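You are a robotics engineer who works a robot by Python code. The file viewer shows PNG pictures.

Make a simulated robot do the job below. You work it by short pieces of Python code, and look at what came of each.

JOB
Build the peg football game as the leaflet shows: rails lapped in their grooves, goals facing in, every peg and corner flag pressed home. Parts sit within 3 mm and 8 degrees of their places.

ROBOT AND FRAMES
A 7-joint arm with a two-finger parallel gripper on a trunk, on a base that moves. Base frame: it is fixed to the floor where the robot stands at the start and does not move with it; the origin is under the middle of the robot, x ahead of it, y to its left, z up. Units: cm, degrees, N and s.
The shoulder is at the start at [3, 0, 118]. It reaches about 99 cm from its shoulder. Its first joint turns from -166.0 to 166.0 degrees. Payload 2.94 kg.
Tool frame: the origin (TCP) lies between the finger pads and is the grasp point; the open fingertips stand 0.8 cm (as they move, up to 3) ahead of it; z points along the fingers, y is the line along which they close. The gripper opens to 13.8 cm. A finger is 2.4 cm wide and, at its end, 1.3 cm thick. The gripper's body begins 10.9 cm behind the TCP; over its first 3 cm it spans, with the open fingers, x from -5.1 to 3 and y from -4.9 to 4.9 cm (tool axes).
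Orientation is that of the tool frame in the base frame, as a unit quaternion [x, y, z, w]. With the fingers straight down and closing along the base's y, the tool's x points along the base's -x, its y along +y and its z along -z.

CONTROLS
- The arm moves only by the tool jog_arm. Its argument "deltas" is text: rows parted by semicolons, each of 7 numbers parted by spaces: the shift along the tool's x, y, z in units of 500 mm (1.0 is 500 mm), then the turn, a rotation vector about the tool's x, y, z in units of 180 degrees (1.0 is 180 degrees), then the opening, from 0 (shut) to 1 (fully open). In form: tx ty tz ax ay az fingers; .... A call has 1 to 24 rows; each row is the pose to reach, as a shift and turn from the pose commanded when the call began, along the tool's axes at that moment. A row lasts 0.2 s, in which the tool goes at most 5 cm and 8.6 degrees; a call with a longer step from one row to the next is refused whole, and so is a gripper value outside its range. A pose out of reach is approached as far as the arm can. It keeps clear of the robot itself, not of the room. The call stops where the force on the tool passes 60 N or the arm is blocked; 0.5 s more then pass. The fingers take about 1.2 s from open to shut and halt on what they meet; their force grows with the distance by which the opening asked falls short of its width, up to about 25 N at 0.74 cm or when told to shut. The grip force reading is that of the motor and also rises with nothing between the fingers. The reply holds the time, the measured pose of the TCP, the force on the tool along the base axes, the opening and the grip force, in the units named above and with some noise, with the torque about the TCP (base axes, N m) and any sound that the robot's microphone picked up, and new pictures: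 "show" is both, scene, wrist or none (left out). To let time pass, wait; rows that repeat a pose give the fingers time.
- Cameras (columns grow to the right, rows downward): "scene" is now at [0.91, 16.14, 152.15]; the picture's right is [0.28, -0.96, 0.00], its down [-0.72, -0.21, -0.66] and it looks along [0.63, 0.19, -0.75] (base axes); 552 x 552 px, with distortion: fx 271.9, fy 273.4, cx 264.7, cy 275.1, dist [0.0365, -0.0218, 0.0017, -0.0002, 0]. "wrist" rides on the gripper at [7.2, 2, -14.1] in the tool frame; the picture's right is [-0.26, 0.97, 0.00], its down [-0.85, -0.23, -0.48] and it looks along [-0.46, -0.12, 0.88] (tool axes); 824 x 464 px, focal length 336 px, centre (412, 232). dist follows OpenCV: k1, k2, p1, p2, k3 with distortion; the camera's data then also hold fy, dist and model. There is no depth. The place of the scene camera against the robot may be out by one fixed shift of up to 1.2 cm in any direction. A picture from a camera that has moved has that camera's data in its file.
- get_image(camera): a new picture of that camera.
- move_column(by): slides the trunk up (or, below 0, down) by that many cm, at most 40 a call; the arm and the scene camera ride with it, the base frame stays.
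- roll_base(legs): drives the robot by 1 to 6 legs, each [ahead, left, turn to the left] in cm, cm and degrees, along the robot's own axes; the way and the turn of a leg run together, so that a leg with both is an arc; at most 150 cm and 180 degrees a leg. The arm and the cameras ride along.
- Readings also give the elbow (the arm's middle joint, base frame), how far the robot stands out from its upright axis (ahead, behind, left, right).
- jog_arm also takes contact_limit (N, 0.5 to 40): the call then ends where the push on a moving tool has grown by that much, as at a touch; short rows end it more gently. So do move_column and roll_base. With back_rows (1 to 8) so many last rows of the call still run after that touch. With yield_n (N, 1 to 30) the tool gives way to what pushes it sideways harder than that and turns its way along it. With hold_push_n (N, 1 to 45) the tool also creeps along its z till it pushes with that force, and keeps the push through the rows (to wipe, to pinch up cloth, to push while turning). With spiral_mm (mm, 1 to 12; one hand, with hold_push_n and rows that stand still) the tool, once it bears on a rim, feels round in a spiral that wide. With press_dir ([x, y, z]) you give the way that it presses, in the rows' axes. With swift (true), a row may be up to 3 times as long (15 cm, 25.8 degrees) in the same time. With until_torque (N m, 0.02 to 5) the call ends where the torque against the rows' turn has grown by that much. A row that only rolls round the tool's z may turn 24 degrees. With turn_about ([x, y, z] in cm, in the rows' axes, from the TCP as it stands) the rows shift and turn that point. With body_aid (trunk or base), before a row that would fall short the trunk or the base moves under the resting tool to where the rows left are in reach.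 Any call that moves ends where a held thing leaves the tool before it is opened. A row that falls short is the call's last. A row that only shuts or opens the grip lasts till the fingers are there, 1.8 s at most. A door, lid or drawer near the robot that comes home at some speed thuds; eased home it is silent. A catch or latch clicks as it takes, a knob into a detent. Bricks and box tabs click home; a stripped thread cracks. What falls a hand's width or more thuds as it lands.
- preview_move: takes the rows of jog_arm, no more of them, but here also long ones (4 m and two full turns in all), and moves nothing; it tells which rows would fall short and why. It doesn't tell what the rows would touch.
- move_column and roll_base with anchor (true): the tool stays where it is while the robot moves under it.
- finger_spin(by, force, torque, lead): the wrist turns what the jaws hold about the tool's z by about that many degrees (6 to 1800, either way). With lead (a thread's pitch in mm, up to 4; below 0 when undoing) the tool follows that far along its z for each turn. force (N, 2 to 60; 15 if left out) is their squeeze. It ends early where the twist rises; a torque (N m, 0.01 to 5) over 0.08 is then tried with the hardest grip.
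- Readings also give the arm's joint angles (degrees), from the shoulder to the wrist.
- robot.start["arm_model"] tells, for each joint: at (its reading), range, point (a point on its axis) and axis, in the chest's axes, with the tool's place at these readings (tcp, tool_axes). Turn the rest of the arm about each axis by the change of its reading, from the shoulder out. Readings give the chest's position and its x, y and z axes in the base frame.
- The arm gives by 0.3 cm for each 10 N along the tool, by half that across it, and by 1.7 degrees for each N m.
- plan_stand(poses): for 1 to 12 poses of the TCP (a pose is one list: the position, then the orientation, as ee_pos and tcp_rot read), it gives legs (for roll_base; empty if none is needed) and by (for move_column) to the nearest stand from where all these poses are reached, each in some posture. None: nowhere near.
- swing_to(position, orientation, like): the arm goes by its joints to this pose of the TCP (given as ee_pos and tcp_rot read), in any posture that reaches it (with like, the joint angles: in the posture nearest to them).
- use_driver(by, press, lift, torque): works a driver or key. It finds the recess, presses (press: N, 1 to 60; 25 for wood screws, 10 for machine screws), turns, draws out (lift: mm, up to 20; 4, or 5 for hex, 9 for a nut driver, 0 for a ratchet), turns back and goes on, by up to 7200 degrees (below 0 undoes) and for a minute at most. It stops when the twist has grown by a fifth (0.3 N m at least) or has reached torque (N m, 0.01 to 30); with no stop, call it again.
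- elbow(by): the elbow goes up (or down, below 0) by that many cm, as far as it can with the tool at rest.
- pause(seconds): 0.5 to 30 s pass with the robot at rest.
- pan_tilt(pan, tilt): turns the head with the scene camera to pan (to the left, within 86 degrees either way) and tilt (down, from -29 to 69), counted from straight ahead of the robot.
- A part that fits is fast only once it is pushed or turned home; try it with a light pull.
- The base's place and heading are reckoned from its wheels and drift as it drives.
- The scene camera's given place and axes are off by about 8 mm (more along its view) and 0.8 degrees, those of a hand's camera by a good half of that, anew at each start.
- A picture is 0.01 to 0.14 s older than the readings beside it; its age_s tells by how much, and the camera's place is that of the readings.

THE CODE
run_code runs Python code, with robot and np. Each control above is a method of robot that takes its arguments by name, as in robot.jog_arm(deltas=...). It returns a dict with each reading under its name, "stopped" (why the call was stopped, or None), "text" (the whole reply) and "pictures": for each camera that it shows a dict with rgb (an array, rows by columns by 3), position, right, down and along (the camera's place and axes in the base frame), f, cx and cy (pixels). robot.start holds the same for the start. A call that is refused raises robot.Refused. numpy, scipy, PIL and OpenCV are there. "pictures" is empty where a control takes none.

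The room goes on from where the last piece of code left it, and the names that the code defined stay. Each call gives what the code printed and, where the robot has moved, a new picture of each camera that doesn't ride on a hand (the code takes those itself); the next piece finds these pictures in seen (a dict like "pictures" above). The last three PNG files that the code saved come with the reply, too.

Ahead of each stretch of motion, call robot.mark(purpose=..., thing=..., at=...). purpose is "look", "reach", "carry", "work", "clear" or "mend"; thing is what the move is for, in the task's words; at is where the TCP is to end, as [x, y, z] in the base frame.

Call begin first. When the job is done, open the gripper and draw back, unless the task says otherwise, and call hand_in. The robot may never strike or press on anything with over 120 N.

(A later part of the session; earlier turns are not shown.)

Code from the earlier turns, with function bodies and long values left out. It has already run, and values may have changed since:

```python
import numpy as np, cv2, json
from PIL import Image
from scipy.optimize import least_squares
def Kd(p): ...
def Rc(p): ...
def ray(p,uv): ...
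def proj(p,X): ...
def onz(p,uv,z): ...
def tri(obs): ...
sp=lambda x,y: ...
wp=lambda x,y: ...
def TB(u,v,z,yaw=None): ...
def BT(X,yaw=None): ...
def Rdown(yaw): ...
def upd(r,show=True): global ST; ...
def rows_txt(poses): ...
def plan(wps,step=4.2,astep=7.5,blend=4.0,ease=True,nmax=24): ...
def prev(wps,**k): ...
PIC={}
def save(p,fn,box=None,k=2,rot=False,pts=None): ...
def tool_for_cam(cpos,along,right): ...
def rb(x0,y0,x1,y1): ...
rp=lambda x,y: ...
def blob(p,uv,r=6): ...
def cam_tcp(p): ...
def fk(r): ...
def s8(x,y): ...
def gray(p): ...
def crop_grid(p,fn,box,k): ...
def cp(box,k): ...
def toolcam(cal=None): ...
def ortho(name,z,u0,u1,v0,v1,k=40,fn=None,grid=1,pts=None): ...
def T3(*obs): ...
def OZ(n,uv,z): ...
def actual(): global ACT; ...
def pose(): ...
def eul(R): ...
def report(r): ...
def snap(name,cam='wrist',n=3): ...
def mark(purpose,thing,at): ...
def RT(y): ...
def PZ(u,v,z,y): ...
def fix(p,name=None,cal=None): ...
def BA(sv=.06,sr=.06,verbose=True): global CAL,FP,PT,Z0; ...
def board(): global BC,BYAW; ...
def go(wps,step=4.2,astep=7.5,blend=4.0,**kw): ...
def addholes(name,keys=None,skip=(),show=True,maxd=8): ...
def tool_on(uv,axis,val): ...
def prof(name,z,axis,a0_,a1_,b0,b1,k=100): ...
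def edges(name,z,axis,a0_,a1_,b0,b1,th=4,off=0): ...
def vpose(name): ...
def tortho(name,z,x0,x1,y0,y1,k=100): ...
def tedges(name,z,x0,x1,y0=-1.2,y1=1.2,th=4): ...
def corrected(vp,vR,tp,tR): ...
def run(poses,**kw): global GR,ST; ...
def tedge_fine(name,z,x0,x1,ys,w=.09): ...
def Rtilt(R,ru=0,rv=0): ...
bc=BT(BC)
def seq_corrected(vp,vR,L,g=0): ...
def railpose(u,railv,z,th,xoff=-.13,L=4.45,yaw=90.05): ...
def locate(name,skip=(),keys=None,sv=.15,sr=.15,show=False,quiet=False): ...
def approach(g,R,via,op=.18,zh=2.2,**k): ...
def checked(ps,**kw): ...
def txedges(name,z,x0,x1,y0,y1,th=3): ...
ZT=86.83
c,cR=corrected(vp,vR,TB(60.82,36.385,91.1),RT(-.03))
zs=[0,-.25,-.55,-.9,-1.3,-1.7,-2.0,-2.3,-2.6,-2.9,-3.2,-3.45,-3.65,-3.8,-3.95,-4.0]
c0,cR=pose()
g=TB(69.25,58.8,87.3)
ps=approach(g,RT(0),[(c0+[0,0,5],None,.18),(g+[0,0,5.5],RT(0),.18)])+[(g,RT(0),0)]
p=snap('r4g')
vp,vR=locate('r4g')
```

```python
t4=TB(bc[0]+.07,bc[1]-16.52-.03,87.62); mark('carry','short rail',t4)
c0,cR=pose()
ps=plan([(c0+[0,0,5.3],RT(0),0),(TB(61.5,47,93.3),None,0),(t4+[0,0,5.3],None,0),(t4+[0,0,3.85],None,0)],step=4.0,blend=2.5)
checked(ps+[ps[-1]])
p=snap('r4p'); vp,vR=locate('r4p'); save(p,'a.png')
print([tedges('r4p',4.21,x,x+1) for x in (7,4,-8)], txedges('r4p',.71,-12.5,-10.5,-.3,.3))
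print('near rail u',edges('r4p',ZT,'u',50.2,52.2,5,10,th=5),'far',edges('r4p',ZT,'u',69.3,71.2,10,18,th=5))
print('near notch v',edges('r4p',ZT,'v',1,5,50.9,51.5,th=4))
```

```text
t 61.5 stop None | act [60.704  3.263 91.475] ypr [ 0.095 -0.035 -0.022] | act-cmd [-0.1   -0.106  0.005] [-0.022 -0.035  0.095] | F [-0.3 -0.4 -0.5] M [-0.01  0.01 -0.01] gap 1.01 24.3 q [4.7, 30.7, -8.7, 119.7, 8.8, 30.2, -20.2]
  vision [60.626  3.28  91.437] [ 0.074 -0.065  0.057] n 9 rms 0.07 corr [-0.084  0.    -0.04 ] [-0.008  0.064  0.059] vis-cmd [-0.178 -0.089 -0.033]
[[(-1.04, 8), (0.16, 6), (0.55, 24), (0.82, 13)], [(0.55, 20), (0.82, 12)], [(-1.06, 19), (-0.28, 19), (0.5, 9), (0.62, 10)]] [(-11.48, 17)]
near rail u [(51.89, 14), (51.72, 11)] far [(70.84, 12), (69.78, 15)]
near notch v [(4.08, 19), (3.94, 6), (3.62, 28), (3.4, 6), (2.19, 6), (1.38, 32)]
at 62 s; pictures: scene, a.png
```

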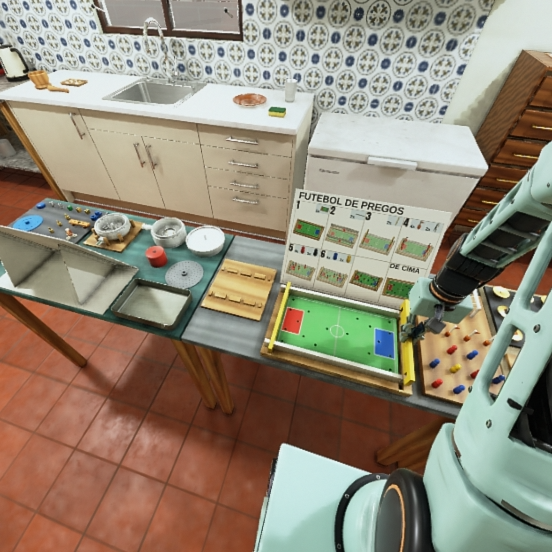

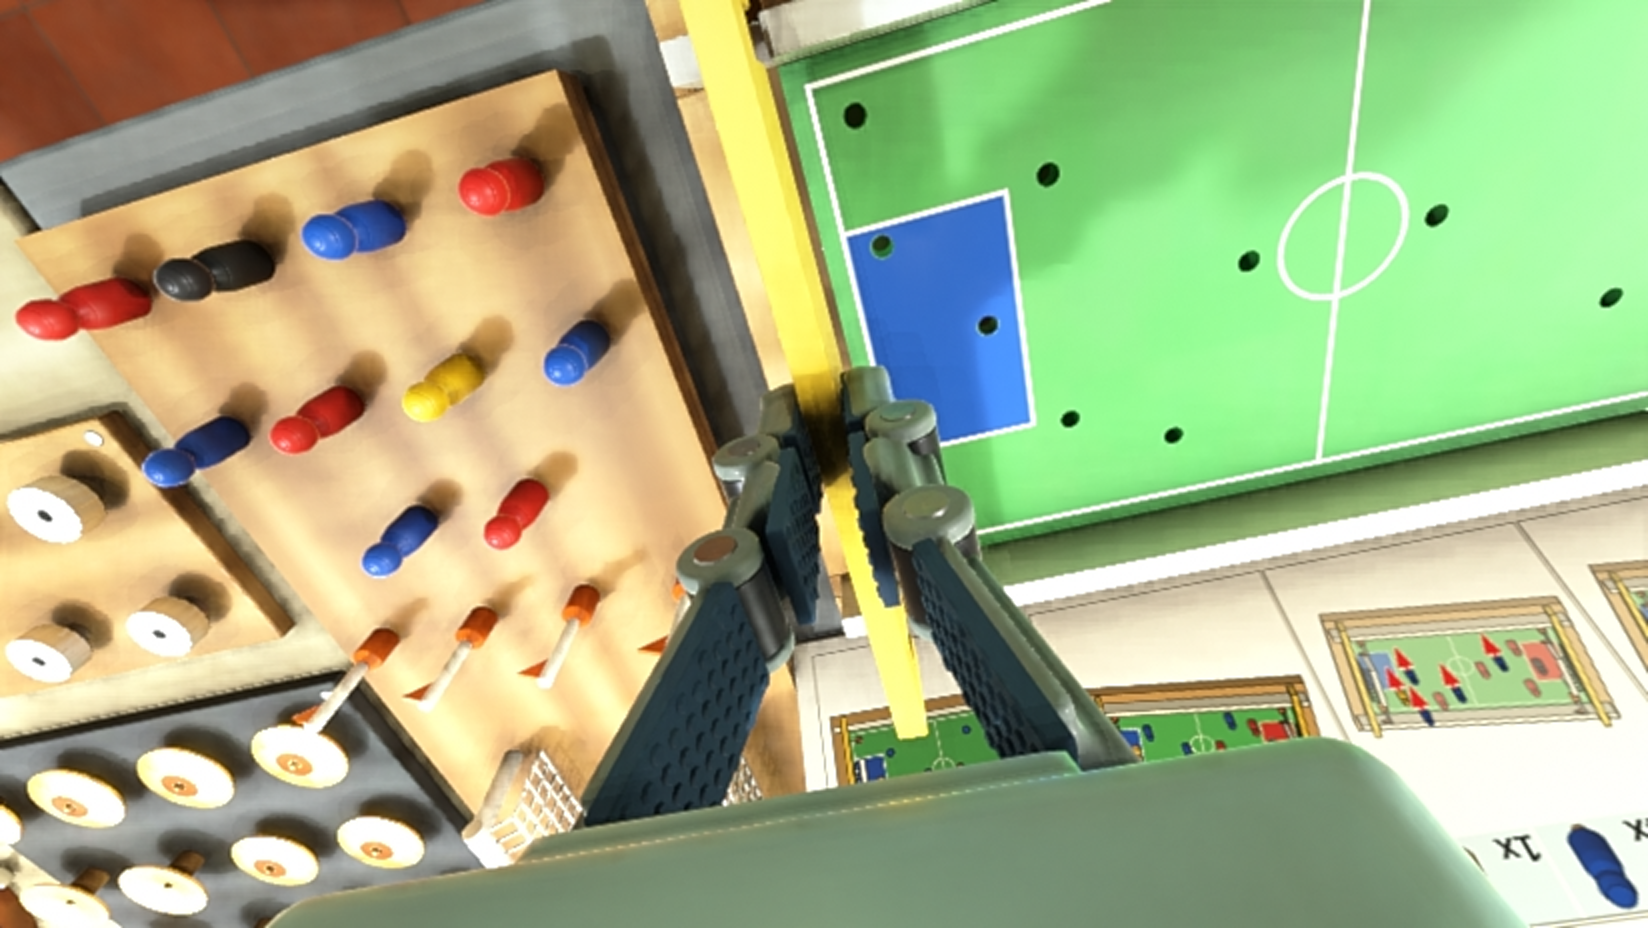

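```python
c,cR=corrected(vp,vR,TB(60.73,3.36,91.3),RT(-.03))
zs=[0,-.25,-.55,-.9,-1.3,-1.7,-2.0,-2.3,-2.6,-2.9,-3.2,-3.45,-3.65,-3.85,-4.0,-4.1]
mark('work','short rail',c+[0,0,-3.7])
run([(c+[0,0,z],cR,0) for z in zs],contact_limit=9)
p=snap('r4r'); vp,vR=locate('r4r'); save(p,'a.png')
print([tedges('r4r',4.21,x,x+1) for x in (7,4,-8)], txedges('r4r',.71,-12.5,-10.5,-.3,.3))
```

```text
t 64.9 stop None | act [60.873  3.32  87.626] ypr [-0.01  -0.017 -0.098] | act-cmd [-0.035 -0.129  0.392] [-0.04  -0.081  0.094] | F [-1.4 -0.5  8.2] M [-0.01  0.13 -0.05] gap 1.01 25.0 q [5.8, 36.2, -7.2, 119.1, 9.9, 25.3, -20.9]
  vision [60.72   3.438 87.658] [-0.029 -0.122 -0.026] n 8 rms 0.28 corr [-0.179  0.103  0.022] [-0.083  0.076  0.063] vis-cmd [-0.188 -0.011  0.425]
[[(-1.03, 22), (0.18, 9), (0.38, 4), (0.48, 15), (1.11, 33)], [(-1.03, 15), (0.18, 8), (0.48, 15), (1.11, 30)], [(-1.05, 11), (-0.28, 20), (0.53, 8), (0.64, 8)]] [(-11.47, 3)]
at 65 s; pictures: scene, a.png
```

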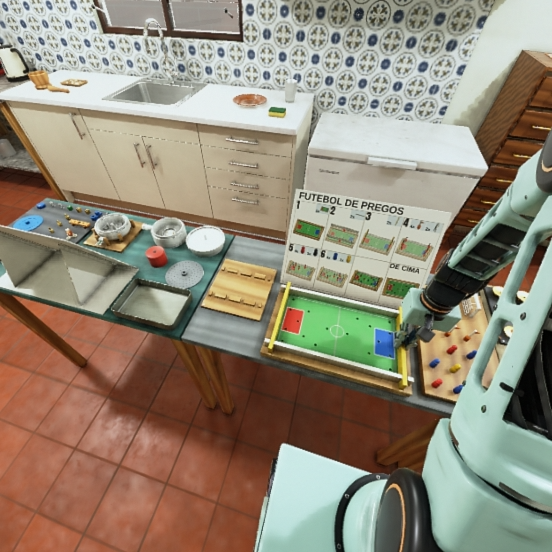

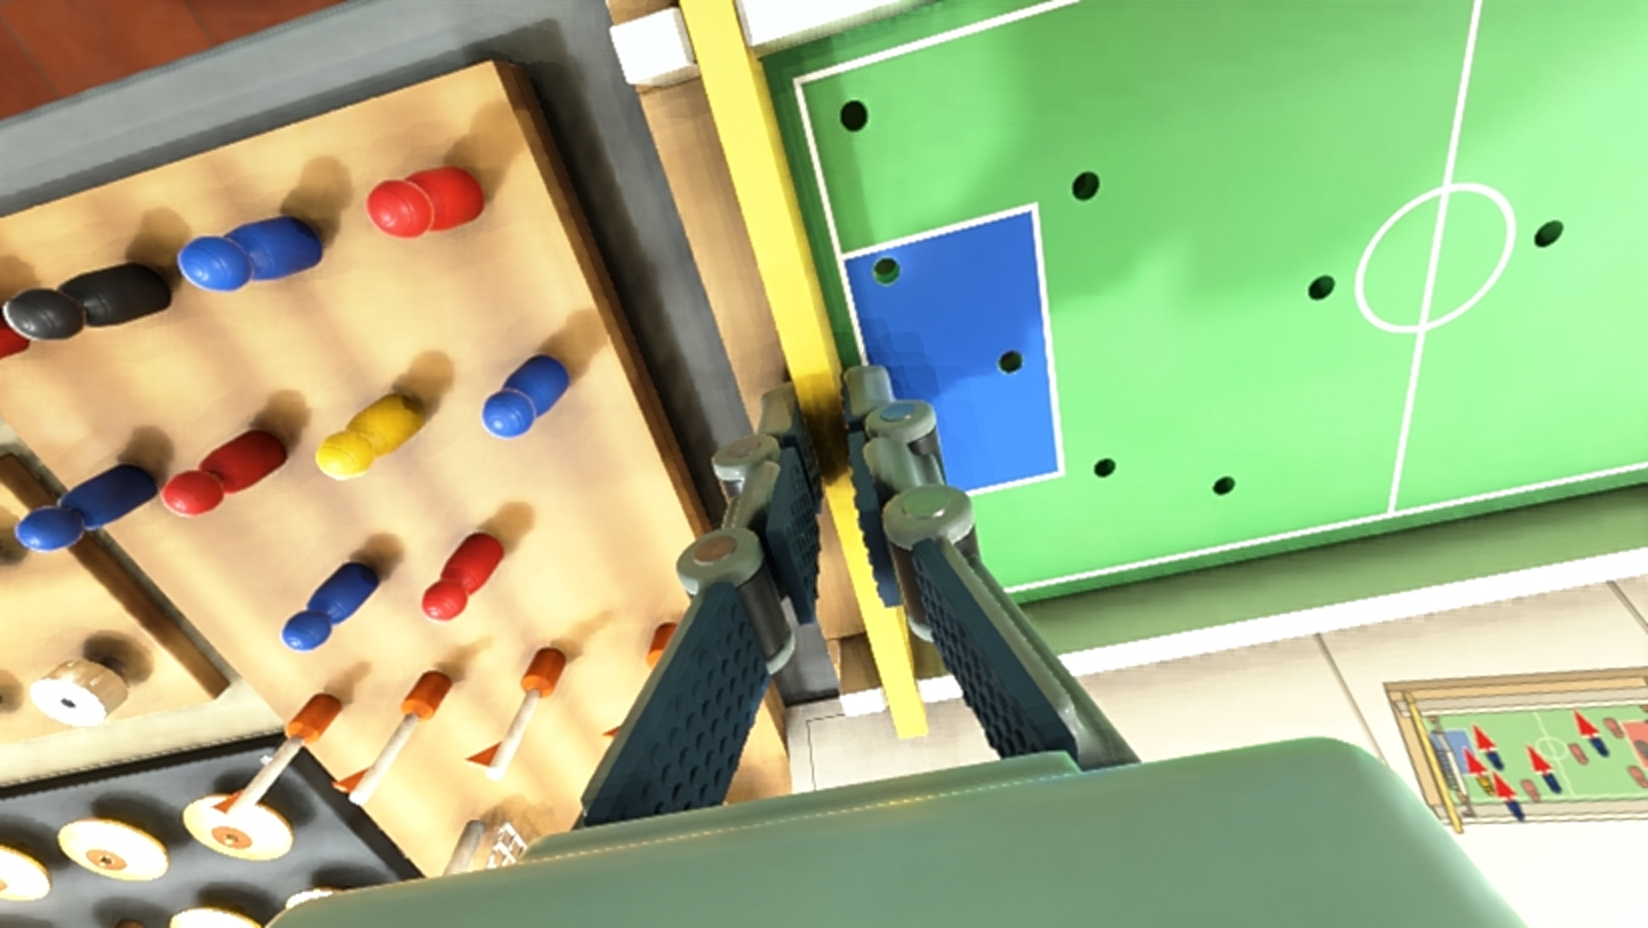

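```python
save(PIC['leaf'],'a.png',box=(0,30,170,160),k=9,rot=True)
save(PIC['mid'],'b.png',box=(20,170,260,320),k=6,rot=True)
save(PIC['r4p'],'c.png',box=(130,280,400,445),k=6)
```

```text
at 65 s; pictures: a.png, b.png, c.png
```

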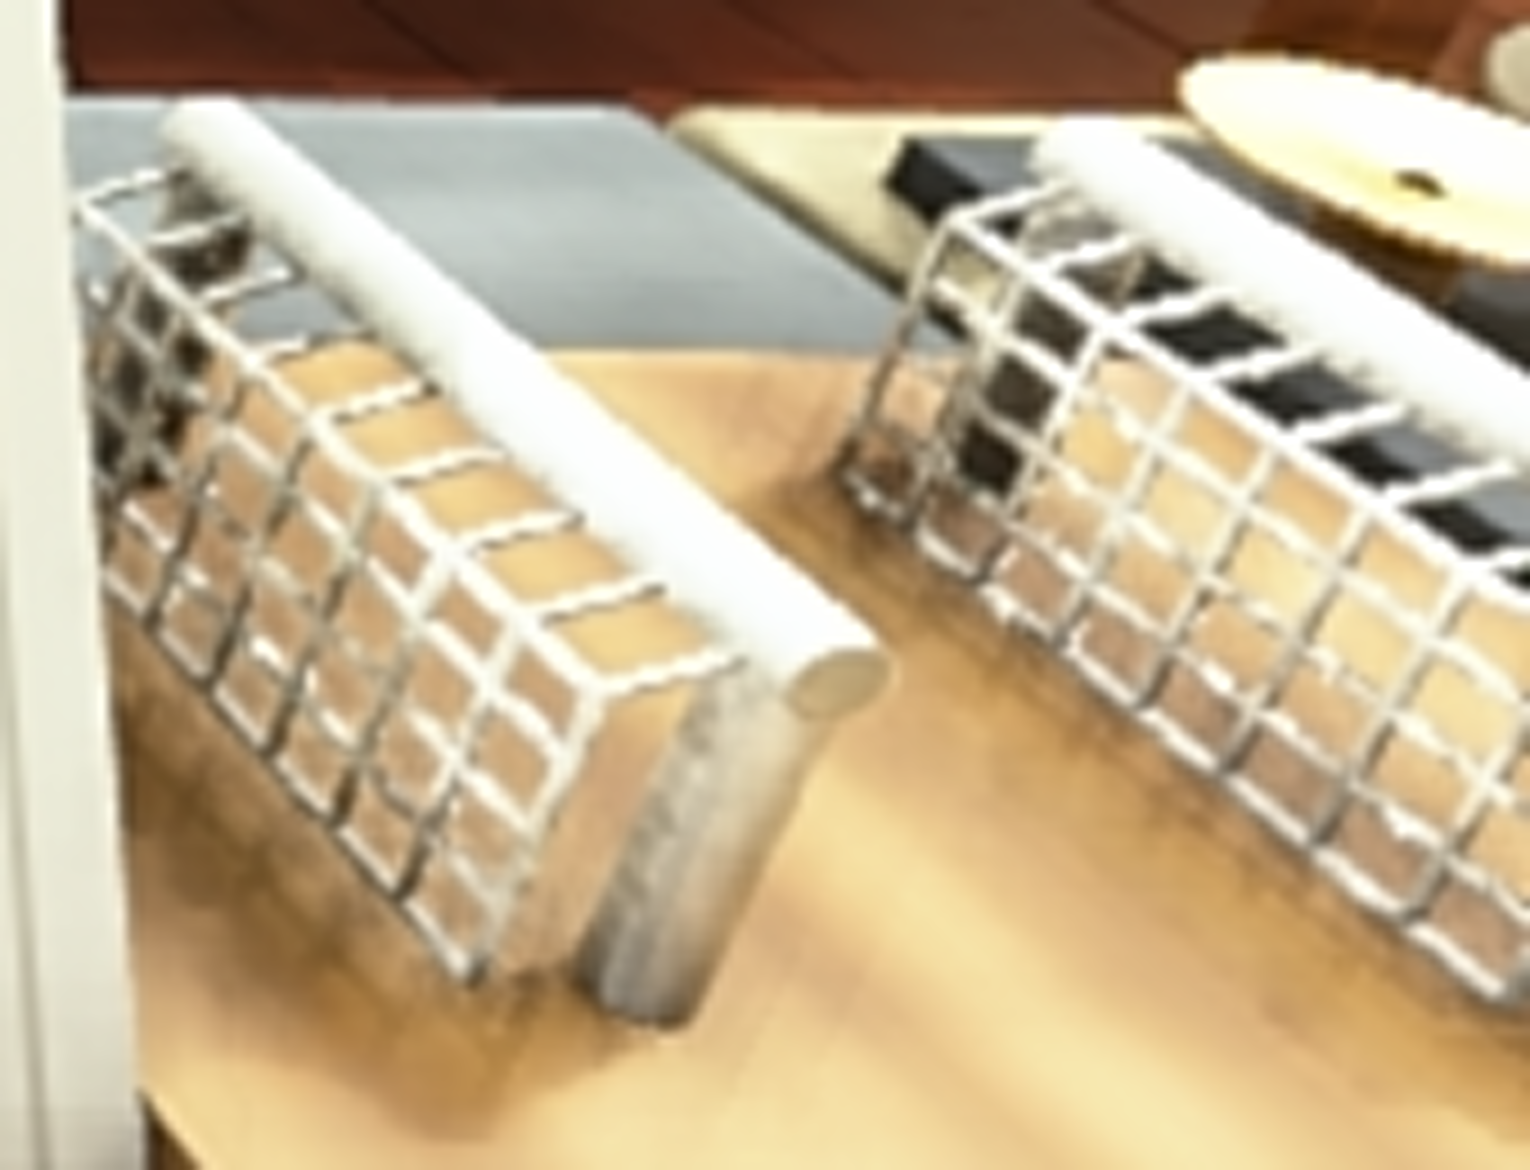

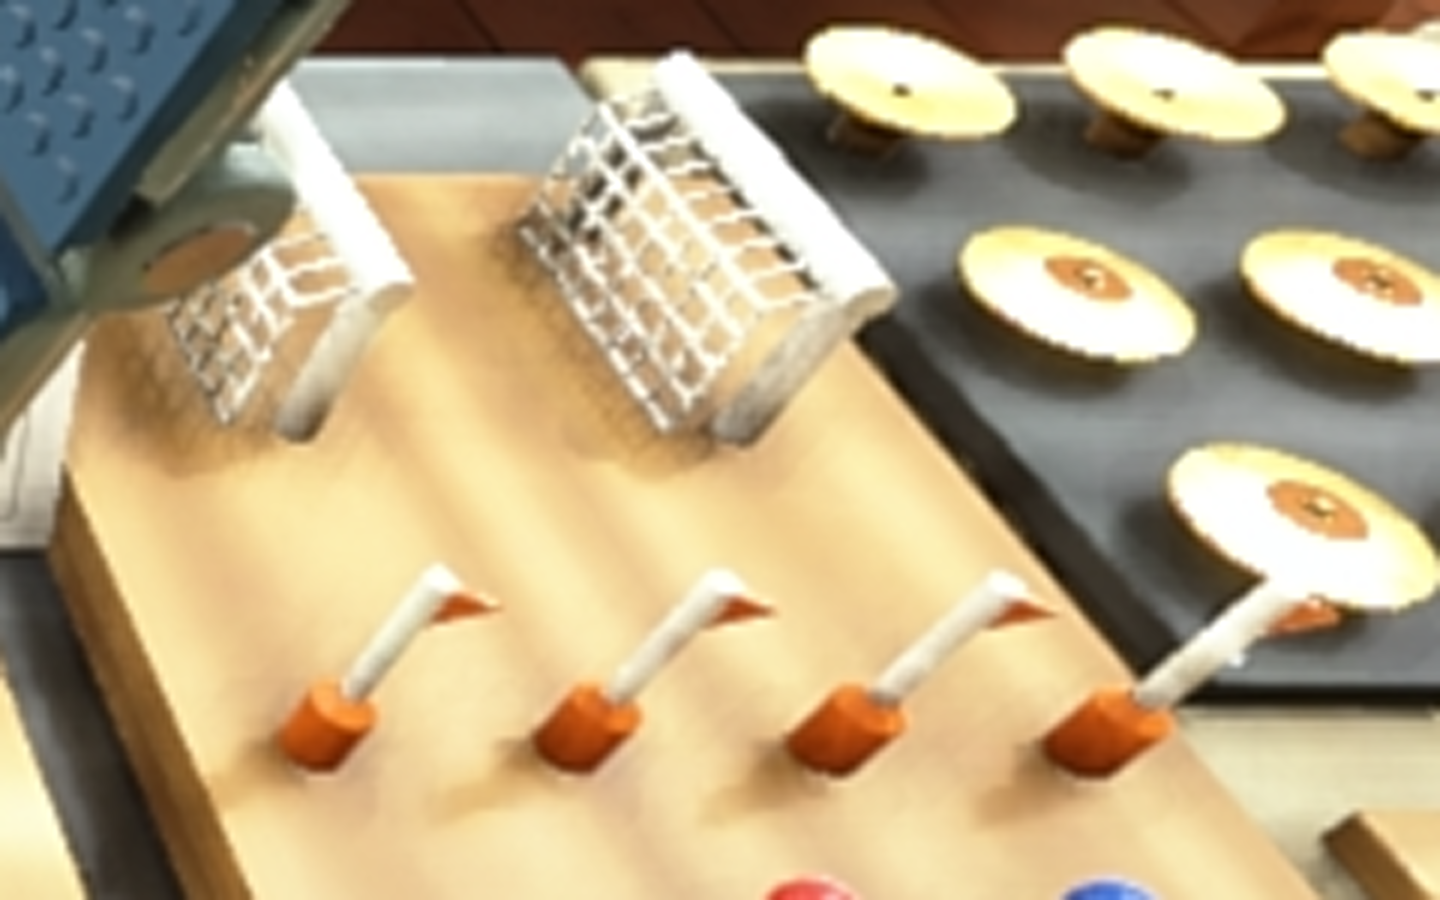

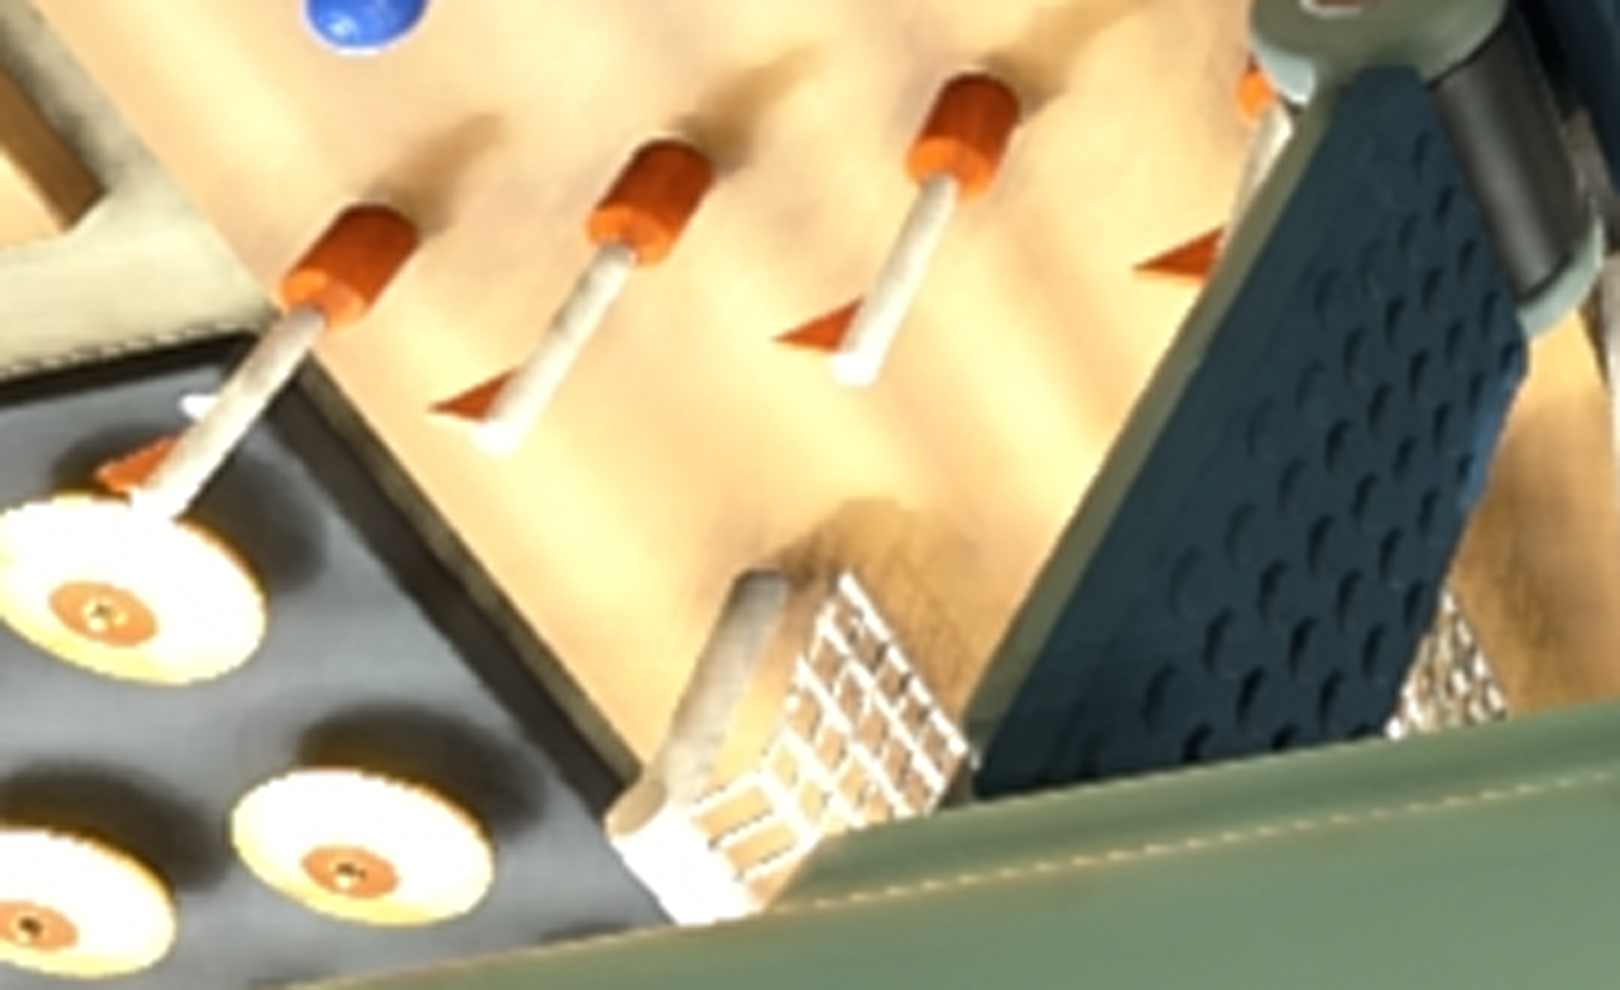

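```python
def rcp(box,k): return lambda x,y: np.array([box[2]-1-((x+.5)/k-.5),box[3]-1-((y+.5)/k-.5)])
lf=rcp((0,30,170,160),9); md=rcp((20,170,260,320),6); rp4=cp((130,280),6)
for n,o in [('G1 bar near end',[('leaf',lf(840,683)),('mid',md(392,295))]),('G2 bar near end',[('mid',md(875,302)),('r4p',rp4(636,805))]),
  ('G1 post foot',[('leaf',lf(643,995)),('mid',md(296,420))]),('G2 post foot',[('mid',md(738,422)),('r4p',rp4(762,590))]),
  ('G2 far end',[('leaf',lf(1080,152)),('mid',md(677,72))]),('G1 net top near',[('leaf',lf(597,697)),('mid',md(300,303))]),('G2 net foot',[('mid',md(668,432)),('r4p',rp4(845,575))]),
  ('F2 top',[('mid',md(720,585)),('r4p',rp4(855,368))]),('F3 top',[('mid',md(1003,587)),('r4p',rp4(497,438))]),
  ('F2 basetop',[('mid',md(608,712)),('r4p',rp4(950,168))]),('F3 basetop',[('mid',md(873,714)),('r4p',rp4(630,235))]),('F4 basetop',[('mid',md(1138,717)),('r4p',rp4(320,298))]),
  ('F2 foot',[('mid',md(570,744)),('r4p',rp4(978,105))]),('F3 foot',[('mid',md(825,747)),('r4p',rp4(670,172))]),
  ('F2 tip',[('mid',md(777,610)),('r4p',rp4(772,341))]),('F3 tip',[('mid',md(1060,613)),('r4p',rp4(427,408))]),('F1 tip',[('mid',md(503,608)),('r4p',rp4(1130,268))])]:
    print(n,*T3(*o))
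heads={'r4p':dict(R11=(484,191),B12=(329,236),K13=(184,279),R14=(47,320),B21=(565,365),Y22=(425,401),R23=(293,435),B24=(169,467),R32=(502,532),B33=(382,560)),
 'r4r':dict(R11=(399,208),B12=(216,263),K13=(45,314),B21=(508,413),Y22=(344,455),R23=(193,493),B24=(51,529),R32=(444,600),B33=(307,630))}
hm=dict(R32=(1397,599),B33=(1497,599),B21=(1353,698),Y22=(1464,701),R23=(1576,701),R11=(1425,831),B12=(1552,833))
for k in heads['r4p']:
    o=[(n,wp(*heads[n][k])) for n in heads if k in heads[n]]+([('mid',rp(*hm[k]))] if k in hm else [])
    print(k,*(T3(*o) if len(o)>1 else (OZ(*o[0],86.2),)))
print('tray corner',T3(('r4p',wp(557,70)),('r4r',wp(495,61)),('w0',wp(660,517))))
```

```text
G1 bar near end [76.473 -7.561 88.019] [0.2, 0.1]
G2 bar near end [ 75.896 -16.568  88.423] [0.3, 0.5]
G1 post foot [76.465 -7.22  84.384] [1.3, 0.8]
G2 post foot [ 76.635 -16.798  84.287] [0.7, 0.9]
G2 far end [ 84.396 -17.448  87.823] [0.3, 0.3]
G1 net top near [77.168 -6.378 87.138] [0.6, 0.4]
G2 net foot [ 76.23  -15.     84.522] [0.2, 0.3]
F2 top [68.351 -9.383 88.718] [0.4, 0.6]
F3 top [ 68.407 -14.268  88.657] [0.3, 0.5]
F2 basetop [68.132 -9.21  85.42 ] [0.5, 0.6]
F3 basetop [ 67.981 -13.78   85.634] [0.5, 0.6]
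F4 basetop [ 68.011 -18.604  85.569] [0.5, 0.6]
F2 foot [68.088 -9.12  84.33 ] [0.4, 0.5]
F3 foot [ 68.135 -13.901  84.275] [0.3, 0.3]
F2 tip [ 68.345 -10.788  88.009] [0.0, 0.1]
F3 tip [ 67.974 -15.122  88.428] [0.1, 0.2]
F1 tip [68.193 -5.906 88.168] [0.1, 0.1]
R11 [52.71  -4.575 86.54 ] [0.4, 0.6, 0.1]
B12 [52.707 -9.448 86.468] [0.1, 0.4, 0.3]
K13 [ 52.711 -14.123  86.631] [0.2, 0.2]
R14 [ 52.732 -19.459  86.2  ]
B21 [57.975 -4.671 86.351] [0.4, 0.5, 0.1]
Y22 [58.081 -9.861 85.973] [0.5, 1.7, 0.7]
R23 [ 58.018 -14.528  86.226] [0.2, 1.2, 1.0]
B24 [ 57.956 -19.057  86.51 ] [0.1, 0.1]
R32 [63.383 -9.857 85.93 ] [1.1, 1.9, 1.8]
B33 [ 63.364 -14.71   86.017] [1.1, 1.7, 1.6]
tray corner (array([50.236, -2.294, 83.622]), [0.4, 0.3, 0.2])
at 65 s; pictures: none, as the robot has not moved
```

```python
from scipy.ndimage import map_coordinates
from scipy.optimize import minimize
def sil(p,base,axis,prof,n=36):
    """convex outline (pixels) of a solid of revolution; prof = [(h,r),...]"""
    axis=np.array(axis,float)/np.linalg.norm(axis); e1=np.cross(axis,[0.3,1,0.02]); e1/=np.linalg.norm(e1); e2=np.cross(axis,e1)
    a=np.linspace(0,2*np.pi,n,endpoint=False); ring=np.outer(np.cos(a),e1)+np.outer(np.sin(a),e2)
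    X=np.vstack([base+axis*h+ring*r for h,r in prof]); uv=proj(p,X).astype(np.float32)
    return cv2.convexHull(uv).reshape(-1,2)
def sphere(h,r): return [(h+r*np.sin(t),r*np.cos(t)) for t in np.linspace(-1.5,1.5,13)]
def draw(name,polys,box,k,fn=None):
    x0,y0,x1,y1=box; im=cv2.resize(PIC[name]['rgb'][y0:y1,x0:x1],None,fx=k,fy=k,interpolation=cv2.INTER_CUBIC)
    for P in polys: cv2.polylines(im,[np.round(((P-[x0,y0]+.5)*k-.5)*8).astype(np.int32)],True,(0,255,0),1,cv2.LINE_AA,3)
    if fn: Image.fromarray(im).save(fn)
    return im
def fillmask(polys,box,k=6):
    x0,y0,x1,y1=box; m=np.zeros(((y1-y0)*k,(x1-x0)*k),np.uint8)
    for P in polys: cv2.fillConvexPoly(m,np.round(((P-[x0,y0]+.5)*k-.5)*16).astype(np.int32),255,cv2.LINE_AA,4)
    return cv2.resize(m,(x1-x0,y1-y0),interpolation=cv2.INTER_AREA)/255.
def colour(im,kind):
    im=im.astype(float); R,G,B=im[...,0],im[...,1],im[...,2]; s=R+G+B+30
    f={'O':(R-G)/s,'R':(R-G)/s,'B':(B-R)/s,'Y':(G-B)/s,'K':-R/255}[kind]
    lo,hi={'O':(.13,.27),'R':(.14,.3),'B':(-.08,.2),'Y':(.19,.3),'K':(-.55,-.3)}[kind]
    return np.clip((f-lo)/(hi-lo),0,1)
UP=np.array([0,0,1.])
def fitsolid(views,kind,parts,x0,pad=5):
    """parts(x) -> (base,axis,[prof,...])"""
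    data=[]
    for n in views:
        p=fix(PIC[n],n); b,a,prs=parts(np.array(x0)); P=np.vstack([sil(p,b,a,pr) for pr in prs])
        box=(max(0,int(P[:,0].min())-pad),max(0,int(P[:,1].min())-pad),min(824,int(P[:,0].max())+pad+1),min(464,int(P[:,1].max())+pad+1))
        data.append((p,box,colour(PIC[n]['rgb'][box[1]:box[3],box[0]:box[2]],kind)))
    def res(x):
        b,a,prs=parts(x); return np.concatenate([cv2.GaussianBlur(fillmask([sil(p,b,a,pr) for pr in prs],box)-m,(0,0),1).ravel() for p,box,m in data])
    def jac(x): return np.array([(res(x+.02*e)-res(x-.02*e))/.04 for e in np.eye(len(x))]).T
    r=least_squares(res,np.array(x0,float),jac,max_nfev=25); return r.x,np.sqrt((r.fun**2).mean())
for i in (1,2,3):
    print('flag',i+1,fitsolid(['r4p','r4r','mid'],'O',lambda x:(TB(x[0],x[1],x[2]),UP,[[(0,x[4]),(x[3],x[4])]]),[68.3,-4.55-4.8*i,83.7,1.6,.5]))
def pegprof(r=.7,hb=2.2,hh=2.85,rh=.6): return [[(0,r*.9),(hb*.45,r),(hb*.8,r*.93),(hb,r*.6)],sphere(hh,rh)]
for k,(i,j) in dict(R11=(0,0),B12=(0,1),B21=(1,0),R23=(1,2),R32=(2,1),B33=(2,2)).items():
    print(k,fitsolid(['r4p','r4r','mid'],k[0],lambda x:(TB(x[0],x[1],x[2]),UP,pegprof(*x[3:])),[52.7+5.2*i,-4.55-4.8*j,83.65,.7,2.2,2.85,.6]))
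save(PIC['r4r'],'a.png',box=(70,70,300,330),k=5)
```

```text
flag 2 (array([68.185, -9.231, 84.075,  1.074,  0.536]), np.float64(0.05058902759737908))
flag 3 (array([ 68.178, -13.989,  84.043,   1.173,   0.519]), np.float64(0.04848825965867953))
flag 4 (array([ 68.045, -18.548,  84.219,   1.19 ,   0.512]), np.float64(0.059447299749996525))
R11 (array([52.723, -4.535, 83.761,  0.702,  2.09 ,  2.836,  0.608]), np.float64(0.07156956111476441))
B12 (array([52.731, -9.332, 83.916,  0.664,  2.037,  2.74 ,  0.607]), np.float64(0.037866030524581755))
B21 (array([57.997, -4.672, 83.648,  0.648,  2.171,  2.789,  0.606]), np.float64(0.06091841798802761))
R23 (array([ 57.905, -14.121,  83.774,   0.661,   2.202,   2.79 ,   0.6  ]), np.float64(0.06542647488898726))
R32 (array([63.106, -9.34 , 83.832,  0.666,  2.077,  2.662,  0.581]), np.float64(0.05786305864788046))
B33 (array([ 63.151, -14.189,  83.916,   0.625,   2.081,   2.666,   0.587]), np.float64(0.03192437640159667))
at 65 s; pictures: a.png
```

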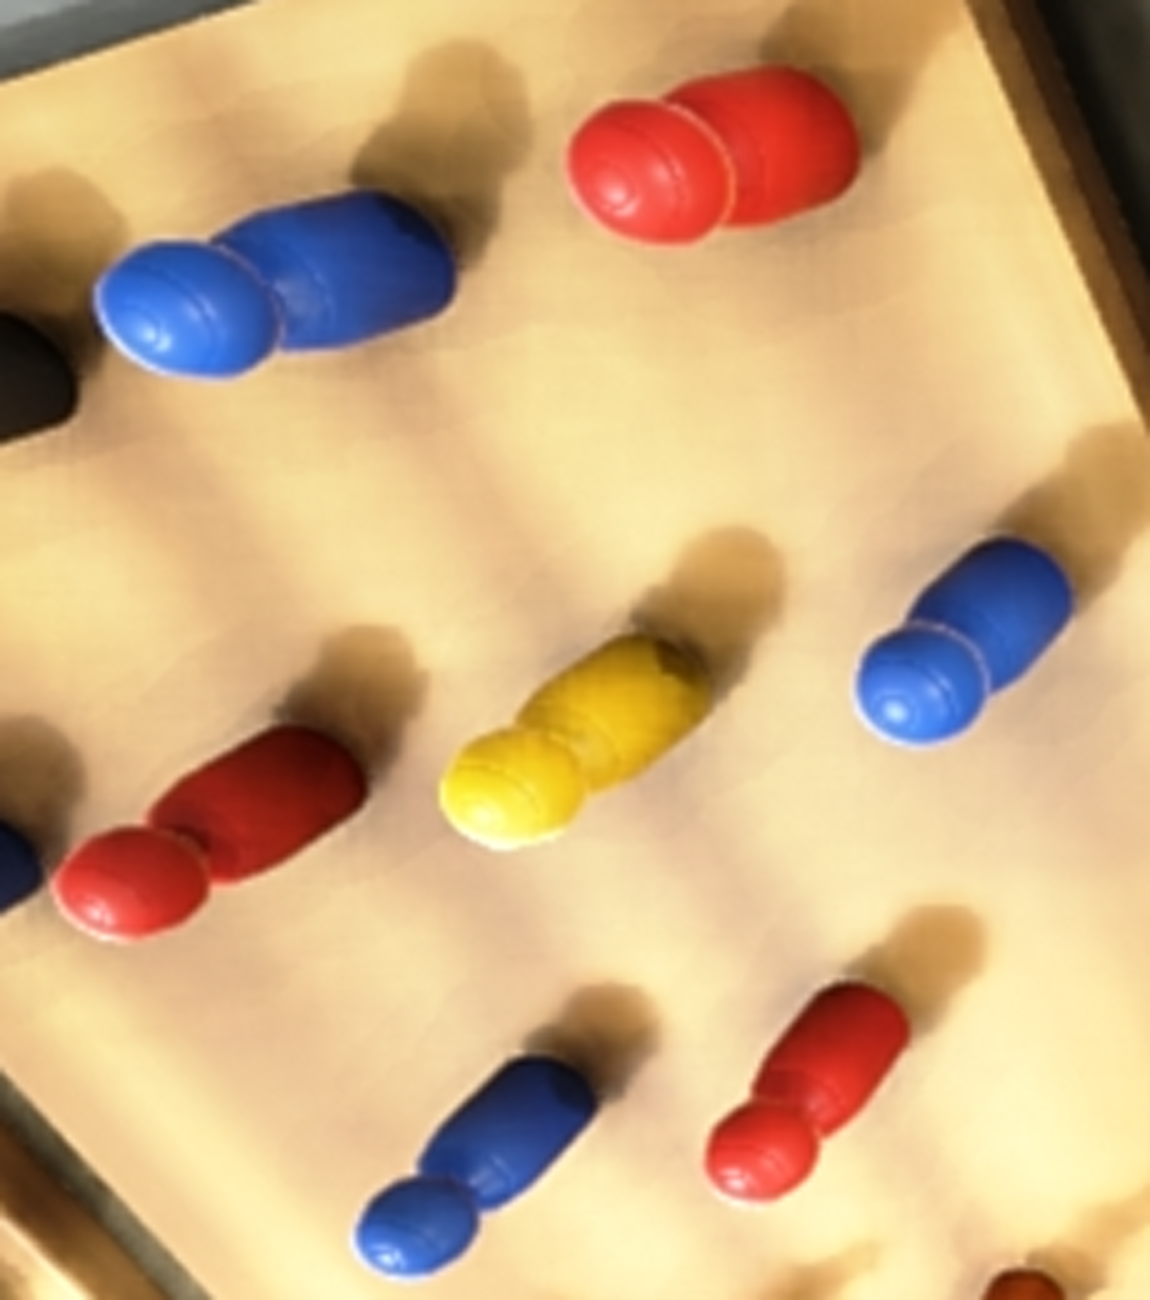

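```python
c0,cR=pose(); c0[2]+=.4
mark('clear','short rail',c0+[0,0,5])
run([(c0,cR,0),(c0,cR,.16)])
g=TB(68.28,-4.52,89.1)
mark('reach','corner flag',g)
ps=plan([(c0+[0,0,5.5],RT(10),.16),(g+[0,0,4.5],RT(80),.13),(g+[0,0,3.2],RT(90),.13)],blend=2.5)
checked(ps+[ps[-1]])
p=snap('f1h'); vp,vR=locate('f1h'); save(p,'a.png'); save(p,'b.png',box=(350,120,470,270),k=8)
```

```text
t 65.6 stop None | act [60.884  3.321 87.616] ypr [-0.009 -0.023 -0.084] | act-cmd [-0.023 -0.128 -0.018] [-0.027 -0.087  0.095] | F [-0.6 -0.  -0.8] M [-0.    0.03  0.01] gap 2.24 0.0 q [5.8, 36.1, -7.2, 119.3, 9.9, 25.2, -20.9]
t 69.0 stop None | act [68.406 -4.625 92.366] ypr [89.865 -0.094  0.157] | act-cmd [ 0.126 -0.105  0.066] [ 0.094  0.157 -0.135] | F [ 0.8  0.1 -0.3] M [-0.03 -0.    0.  ] gap 1.83 0.1 q [27.8, 40.1, 11.9, 99.4, -11.6, 41.8, -100.3]
  vision [68.22  -4.645 92.361] [90.041 -0.11   0.16 ] n 3 rms 0.04 corr [-0.163 -0.03  -0.007] [-0.014  0.09  -0.151] vis-cmd [-0.06  -0.125  0.061]
at 69 s; pictures: scene, a.png, b.png
```

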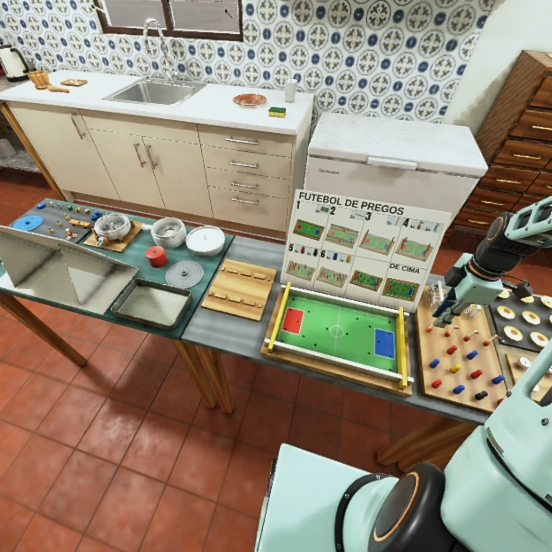

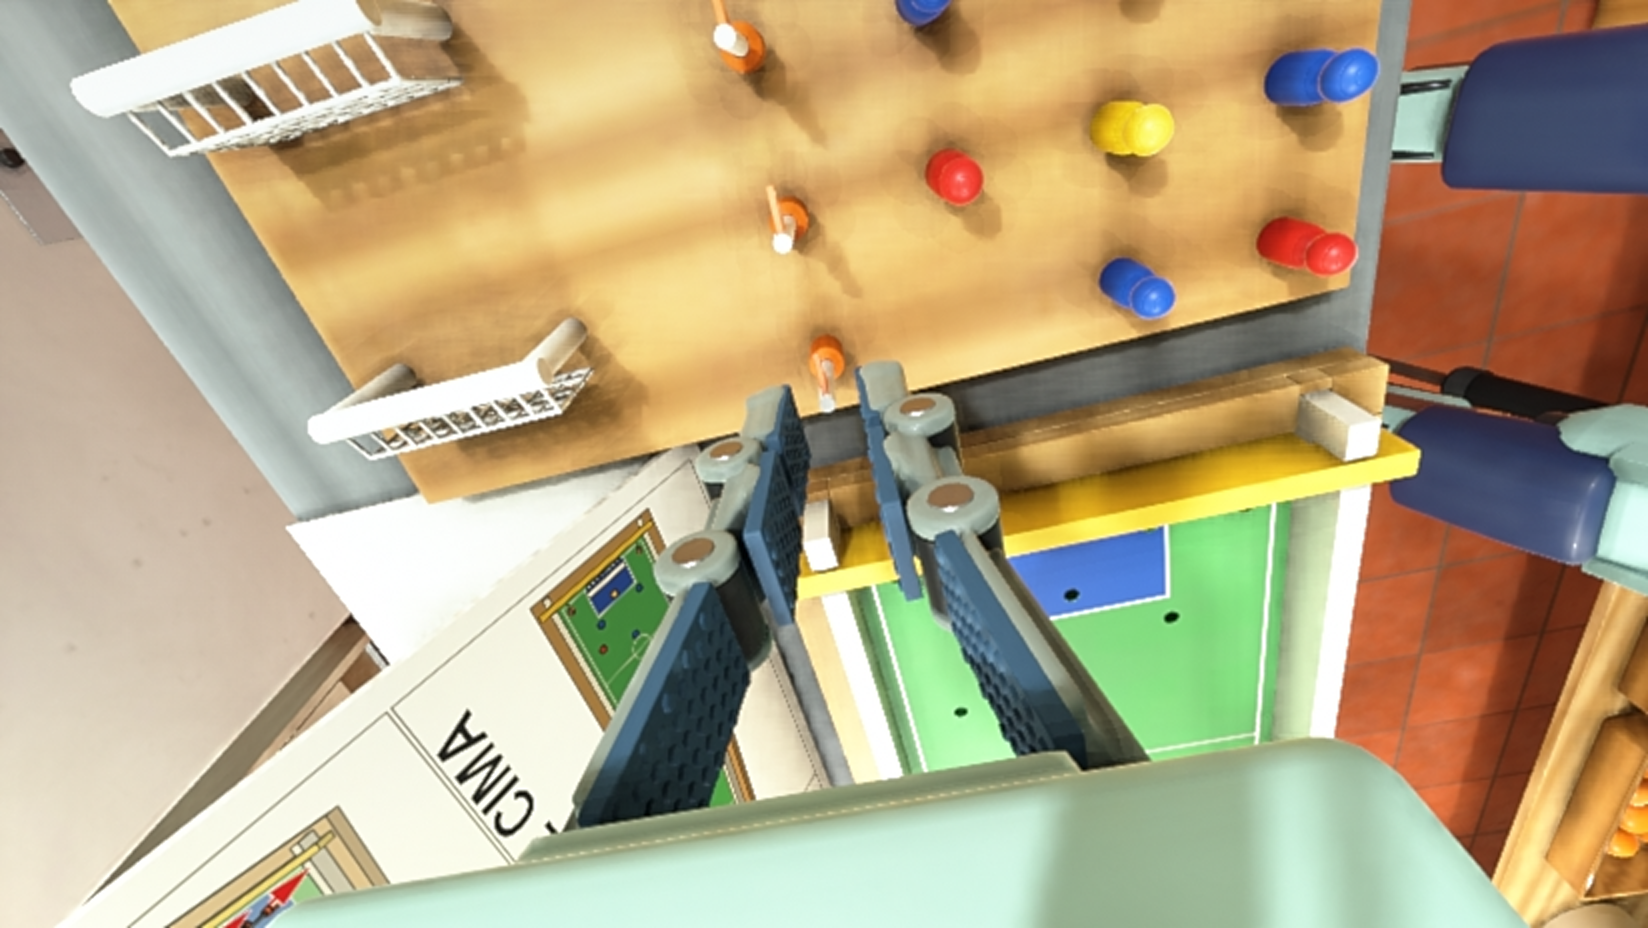

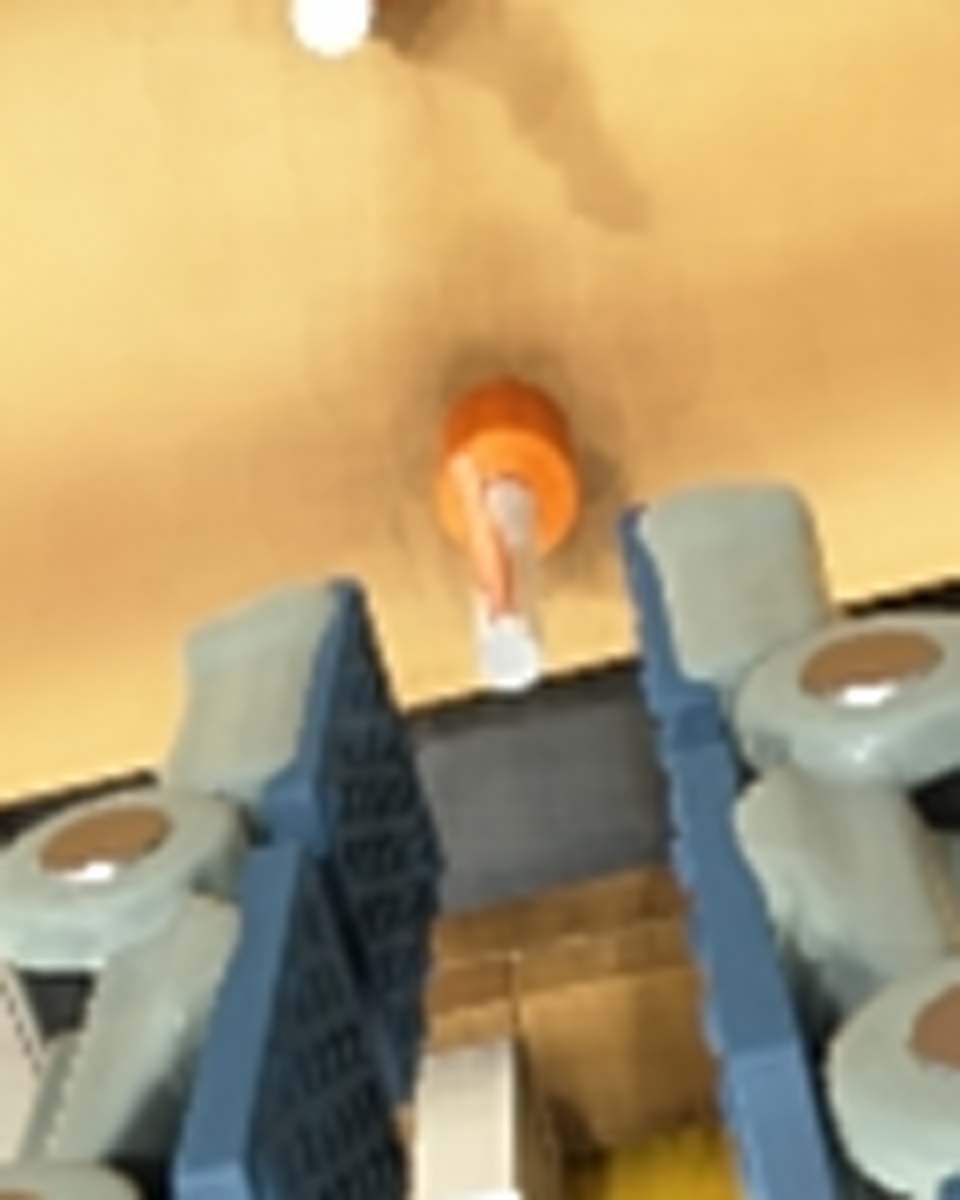

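```python
c=cp((350,120),8)
print('F2 top',T3(('f1h',c(331,15)),('r4p',rp4(855,368)),('mid',md(720,585))))
print('F3 top',T3(('f1h',wp(724,37)),('r4p',rp4(497,438)),('mid',md(1003,587))))
print('F1 top',T3(('f1h',c(510,657)),('mid',md(440,583))))
print('F1 basetop',T3(('f1h',c(510,497)),('mid',md(342,710))))
print('F2 basetop',T3(('f1h',wp(789,219)),('r4p',rp4(950,168)),('mid',md(608,712))))
for z in (88.6,88.7): print(z,OZ('f1h',c(510,657),z))
for z in (85.3,85.4): print(z,OZ('f1h',c(510,497),z))
save(PIC['f1h'],'a.png',box=(140,145,310,240),k=9); save(PIC['f1h'],'b.png',box=(25,0,245,90),k=7)
```

```text
F2 top (array([68.347, -9.369, 88.73 ]), [0.3, 0.5, 0.4])
F3 top (array([ 68.366, -14.192,  88.716]), [0.6, 0.5, 0.4])
F1 top (array([68.322, -4.577, 88.725]), [0.6, 0.4])
F1 basetop (array([68.299, -4.544, 85.166]), [0.7, 0.5])
F2 basetop (array([68.322, -9.426, 85.157]), [0.3, 0.8, 0.5])
88.6 [68.366 -4.503 88.6  ]
88.7 [68.356 -4.545 88.7  ]
85.3 [68.327 -4.564 85.3  ]
85.4 [68.319 -4.6   85.4  ]
at 69 s; pictures: a.png, b.png
```

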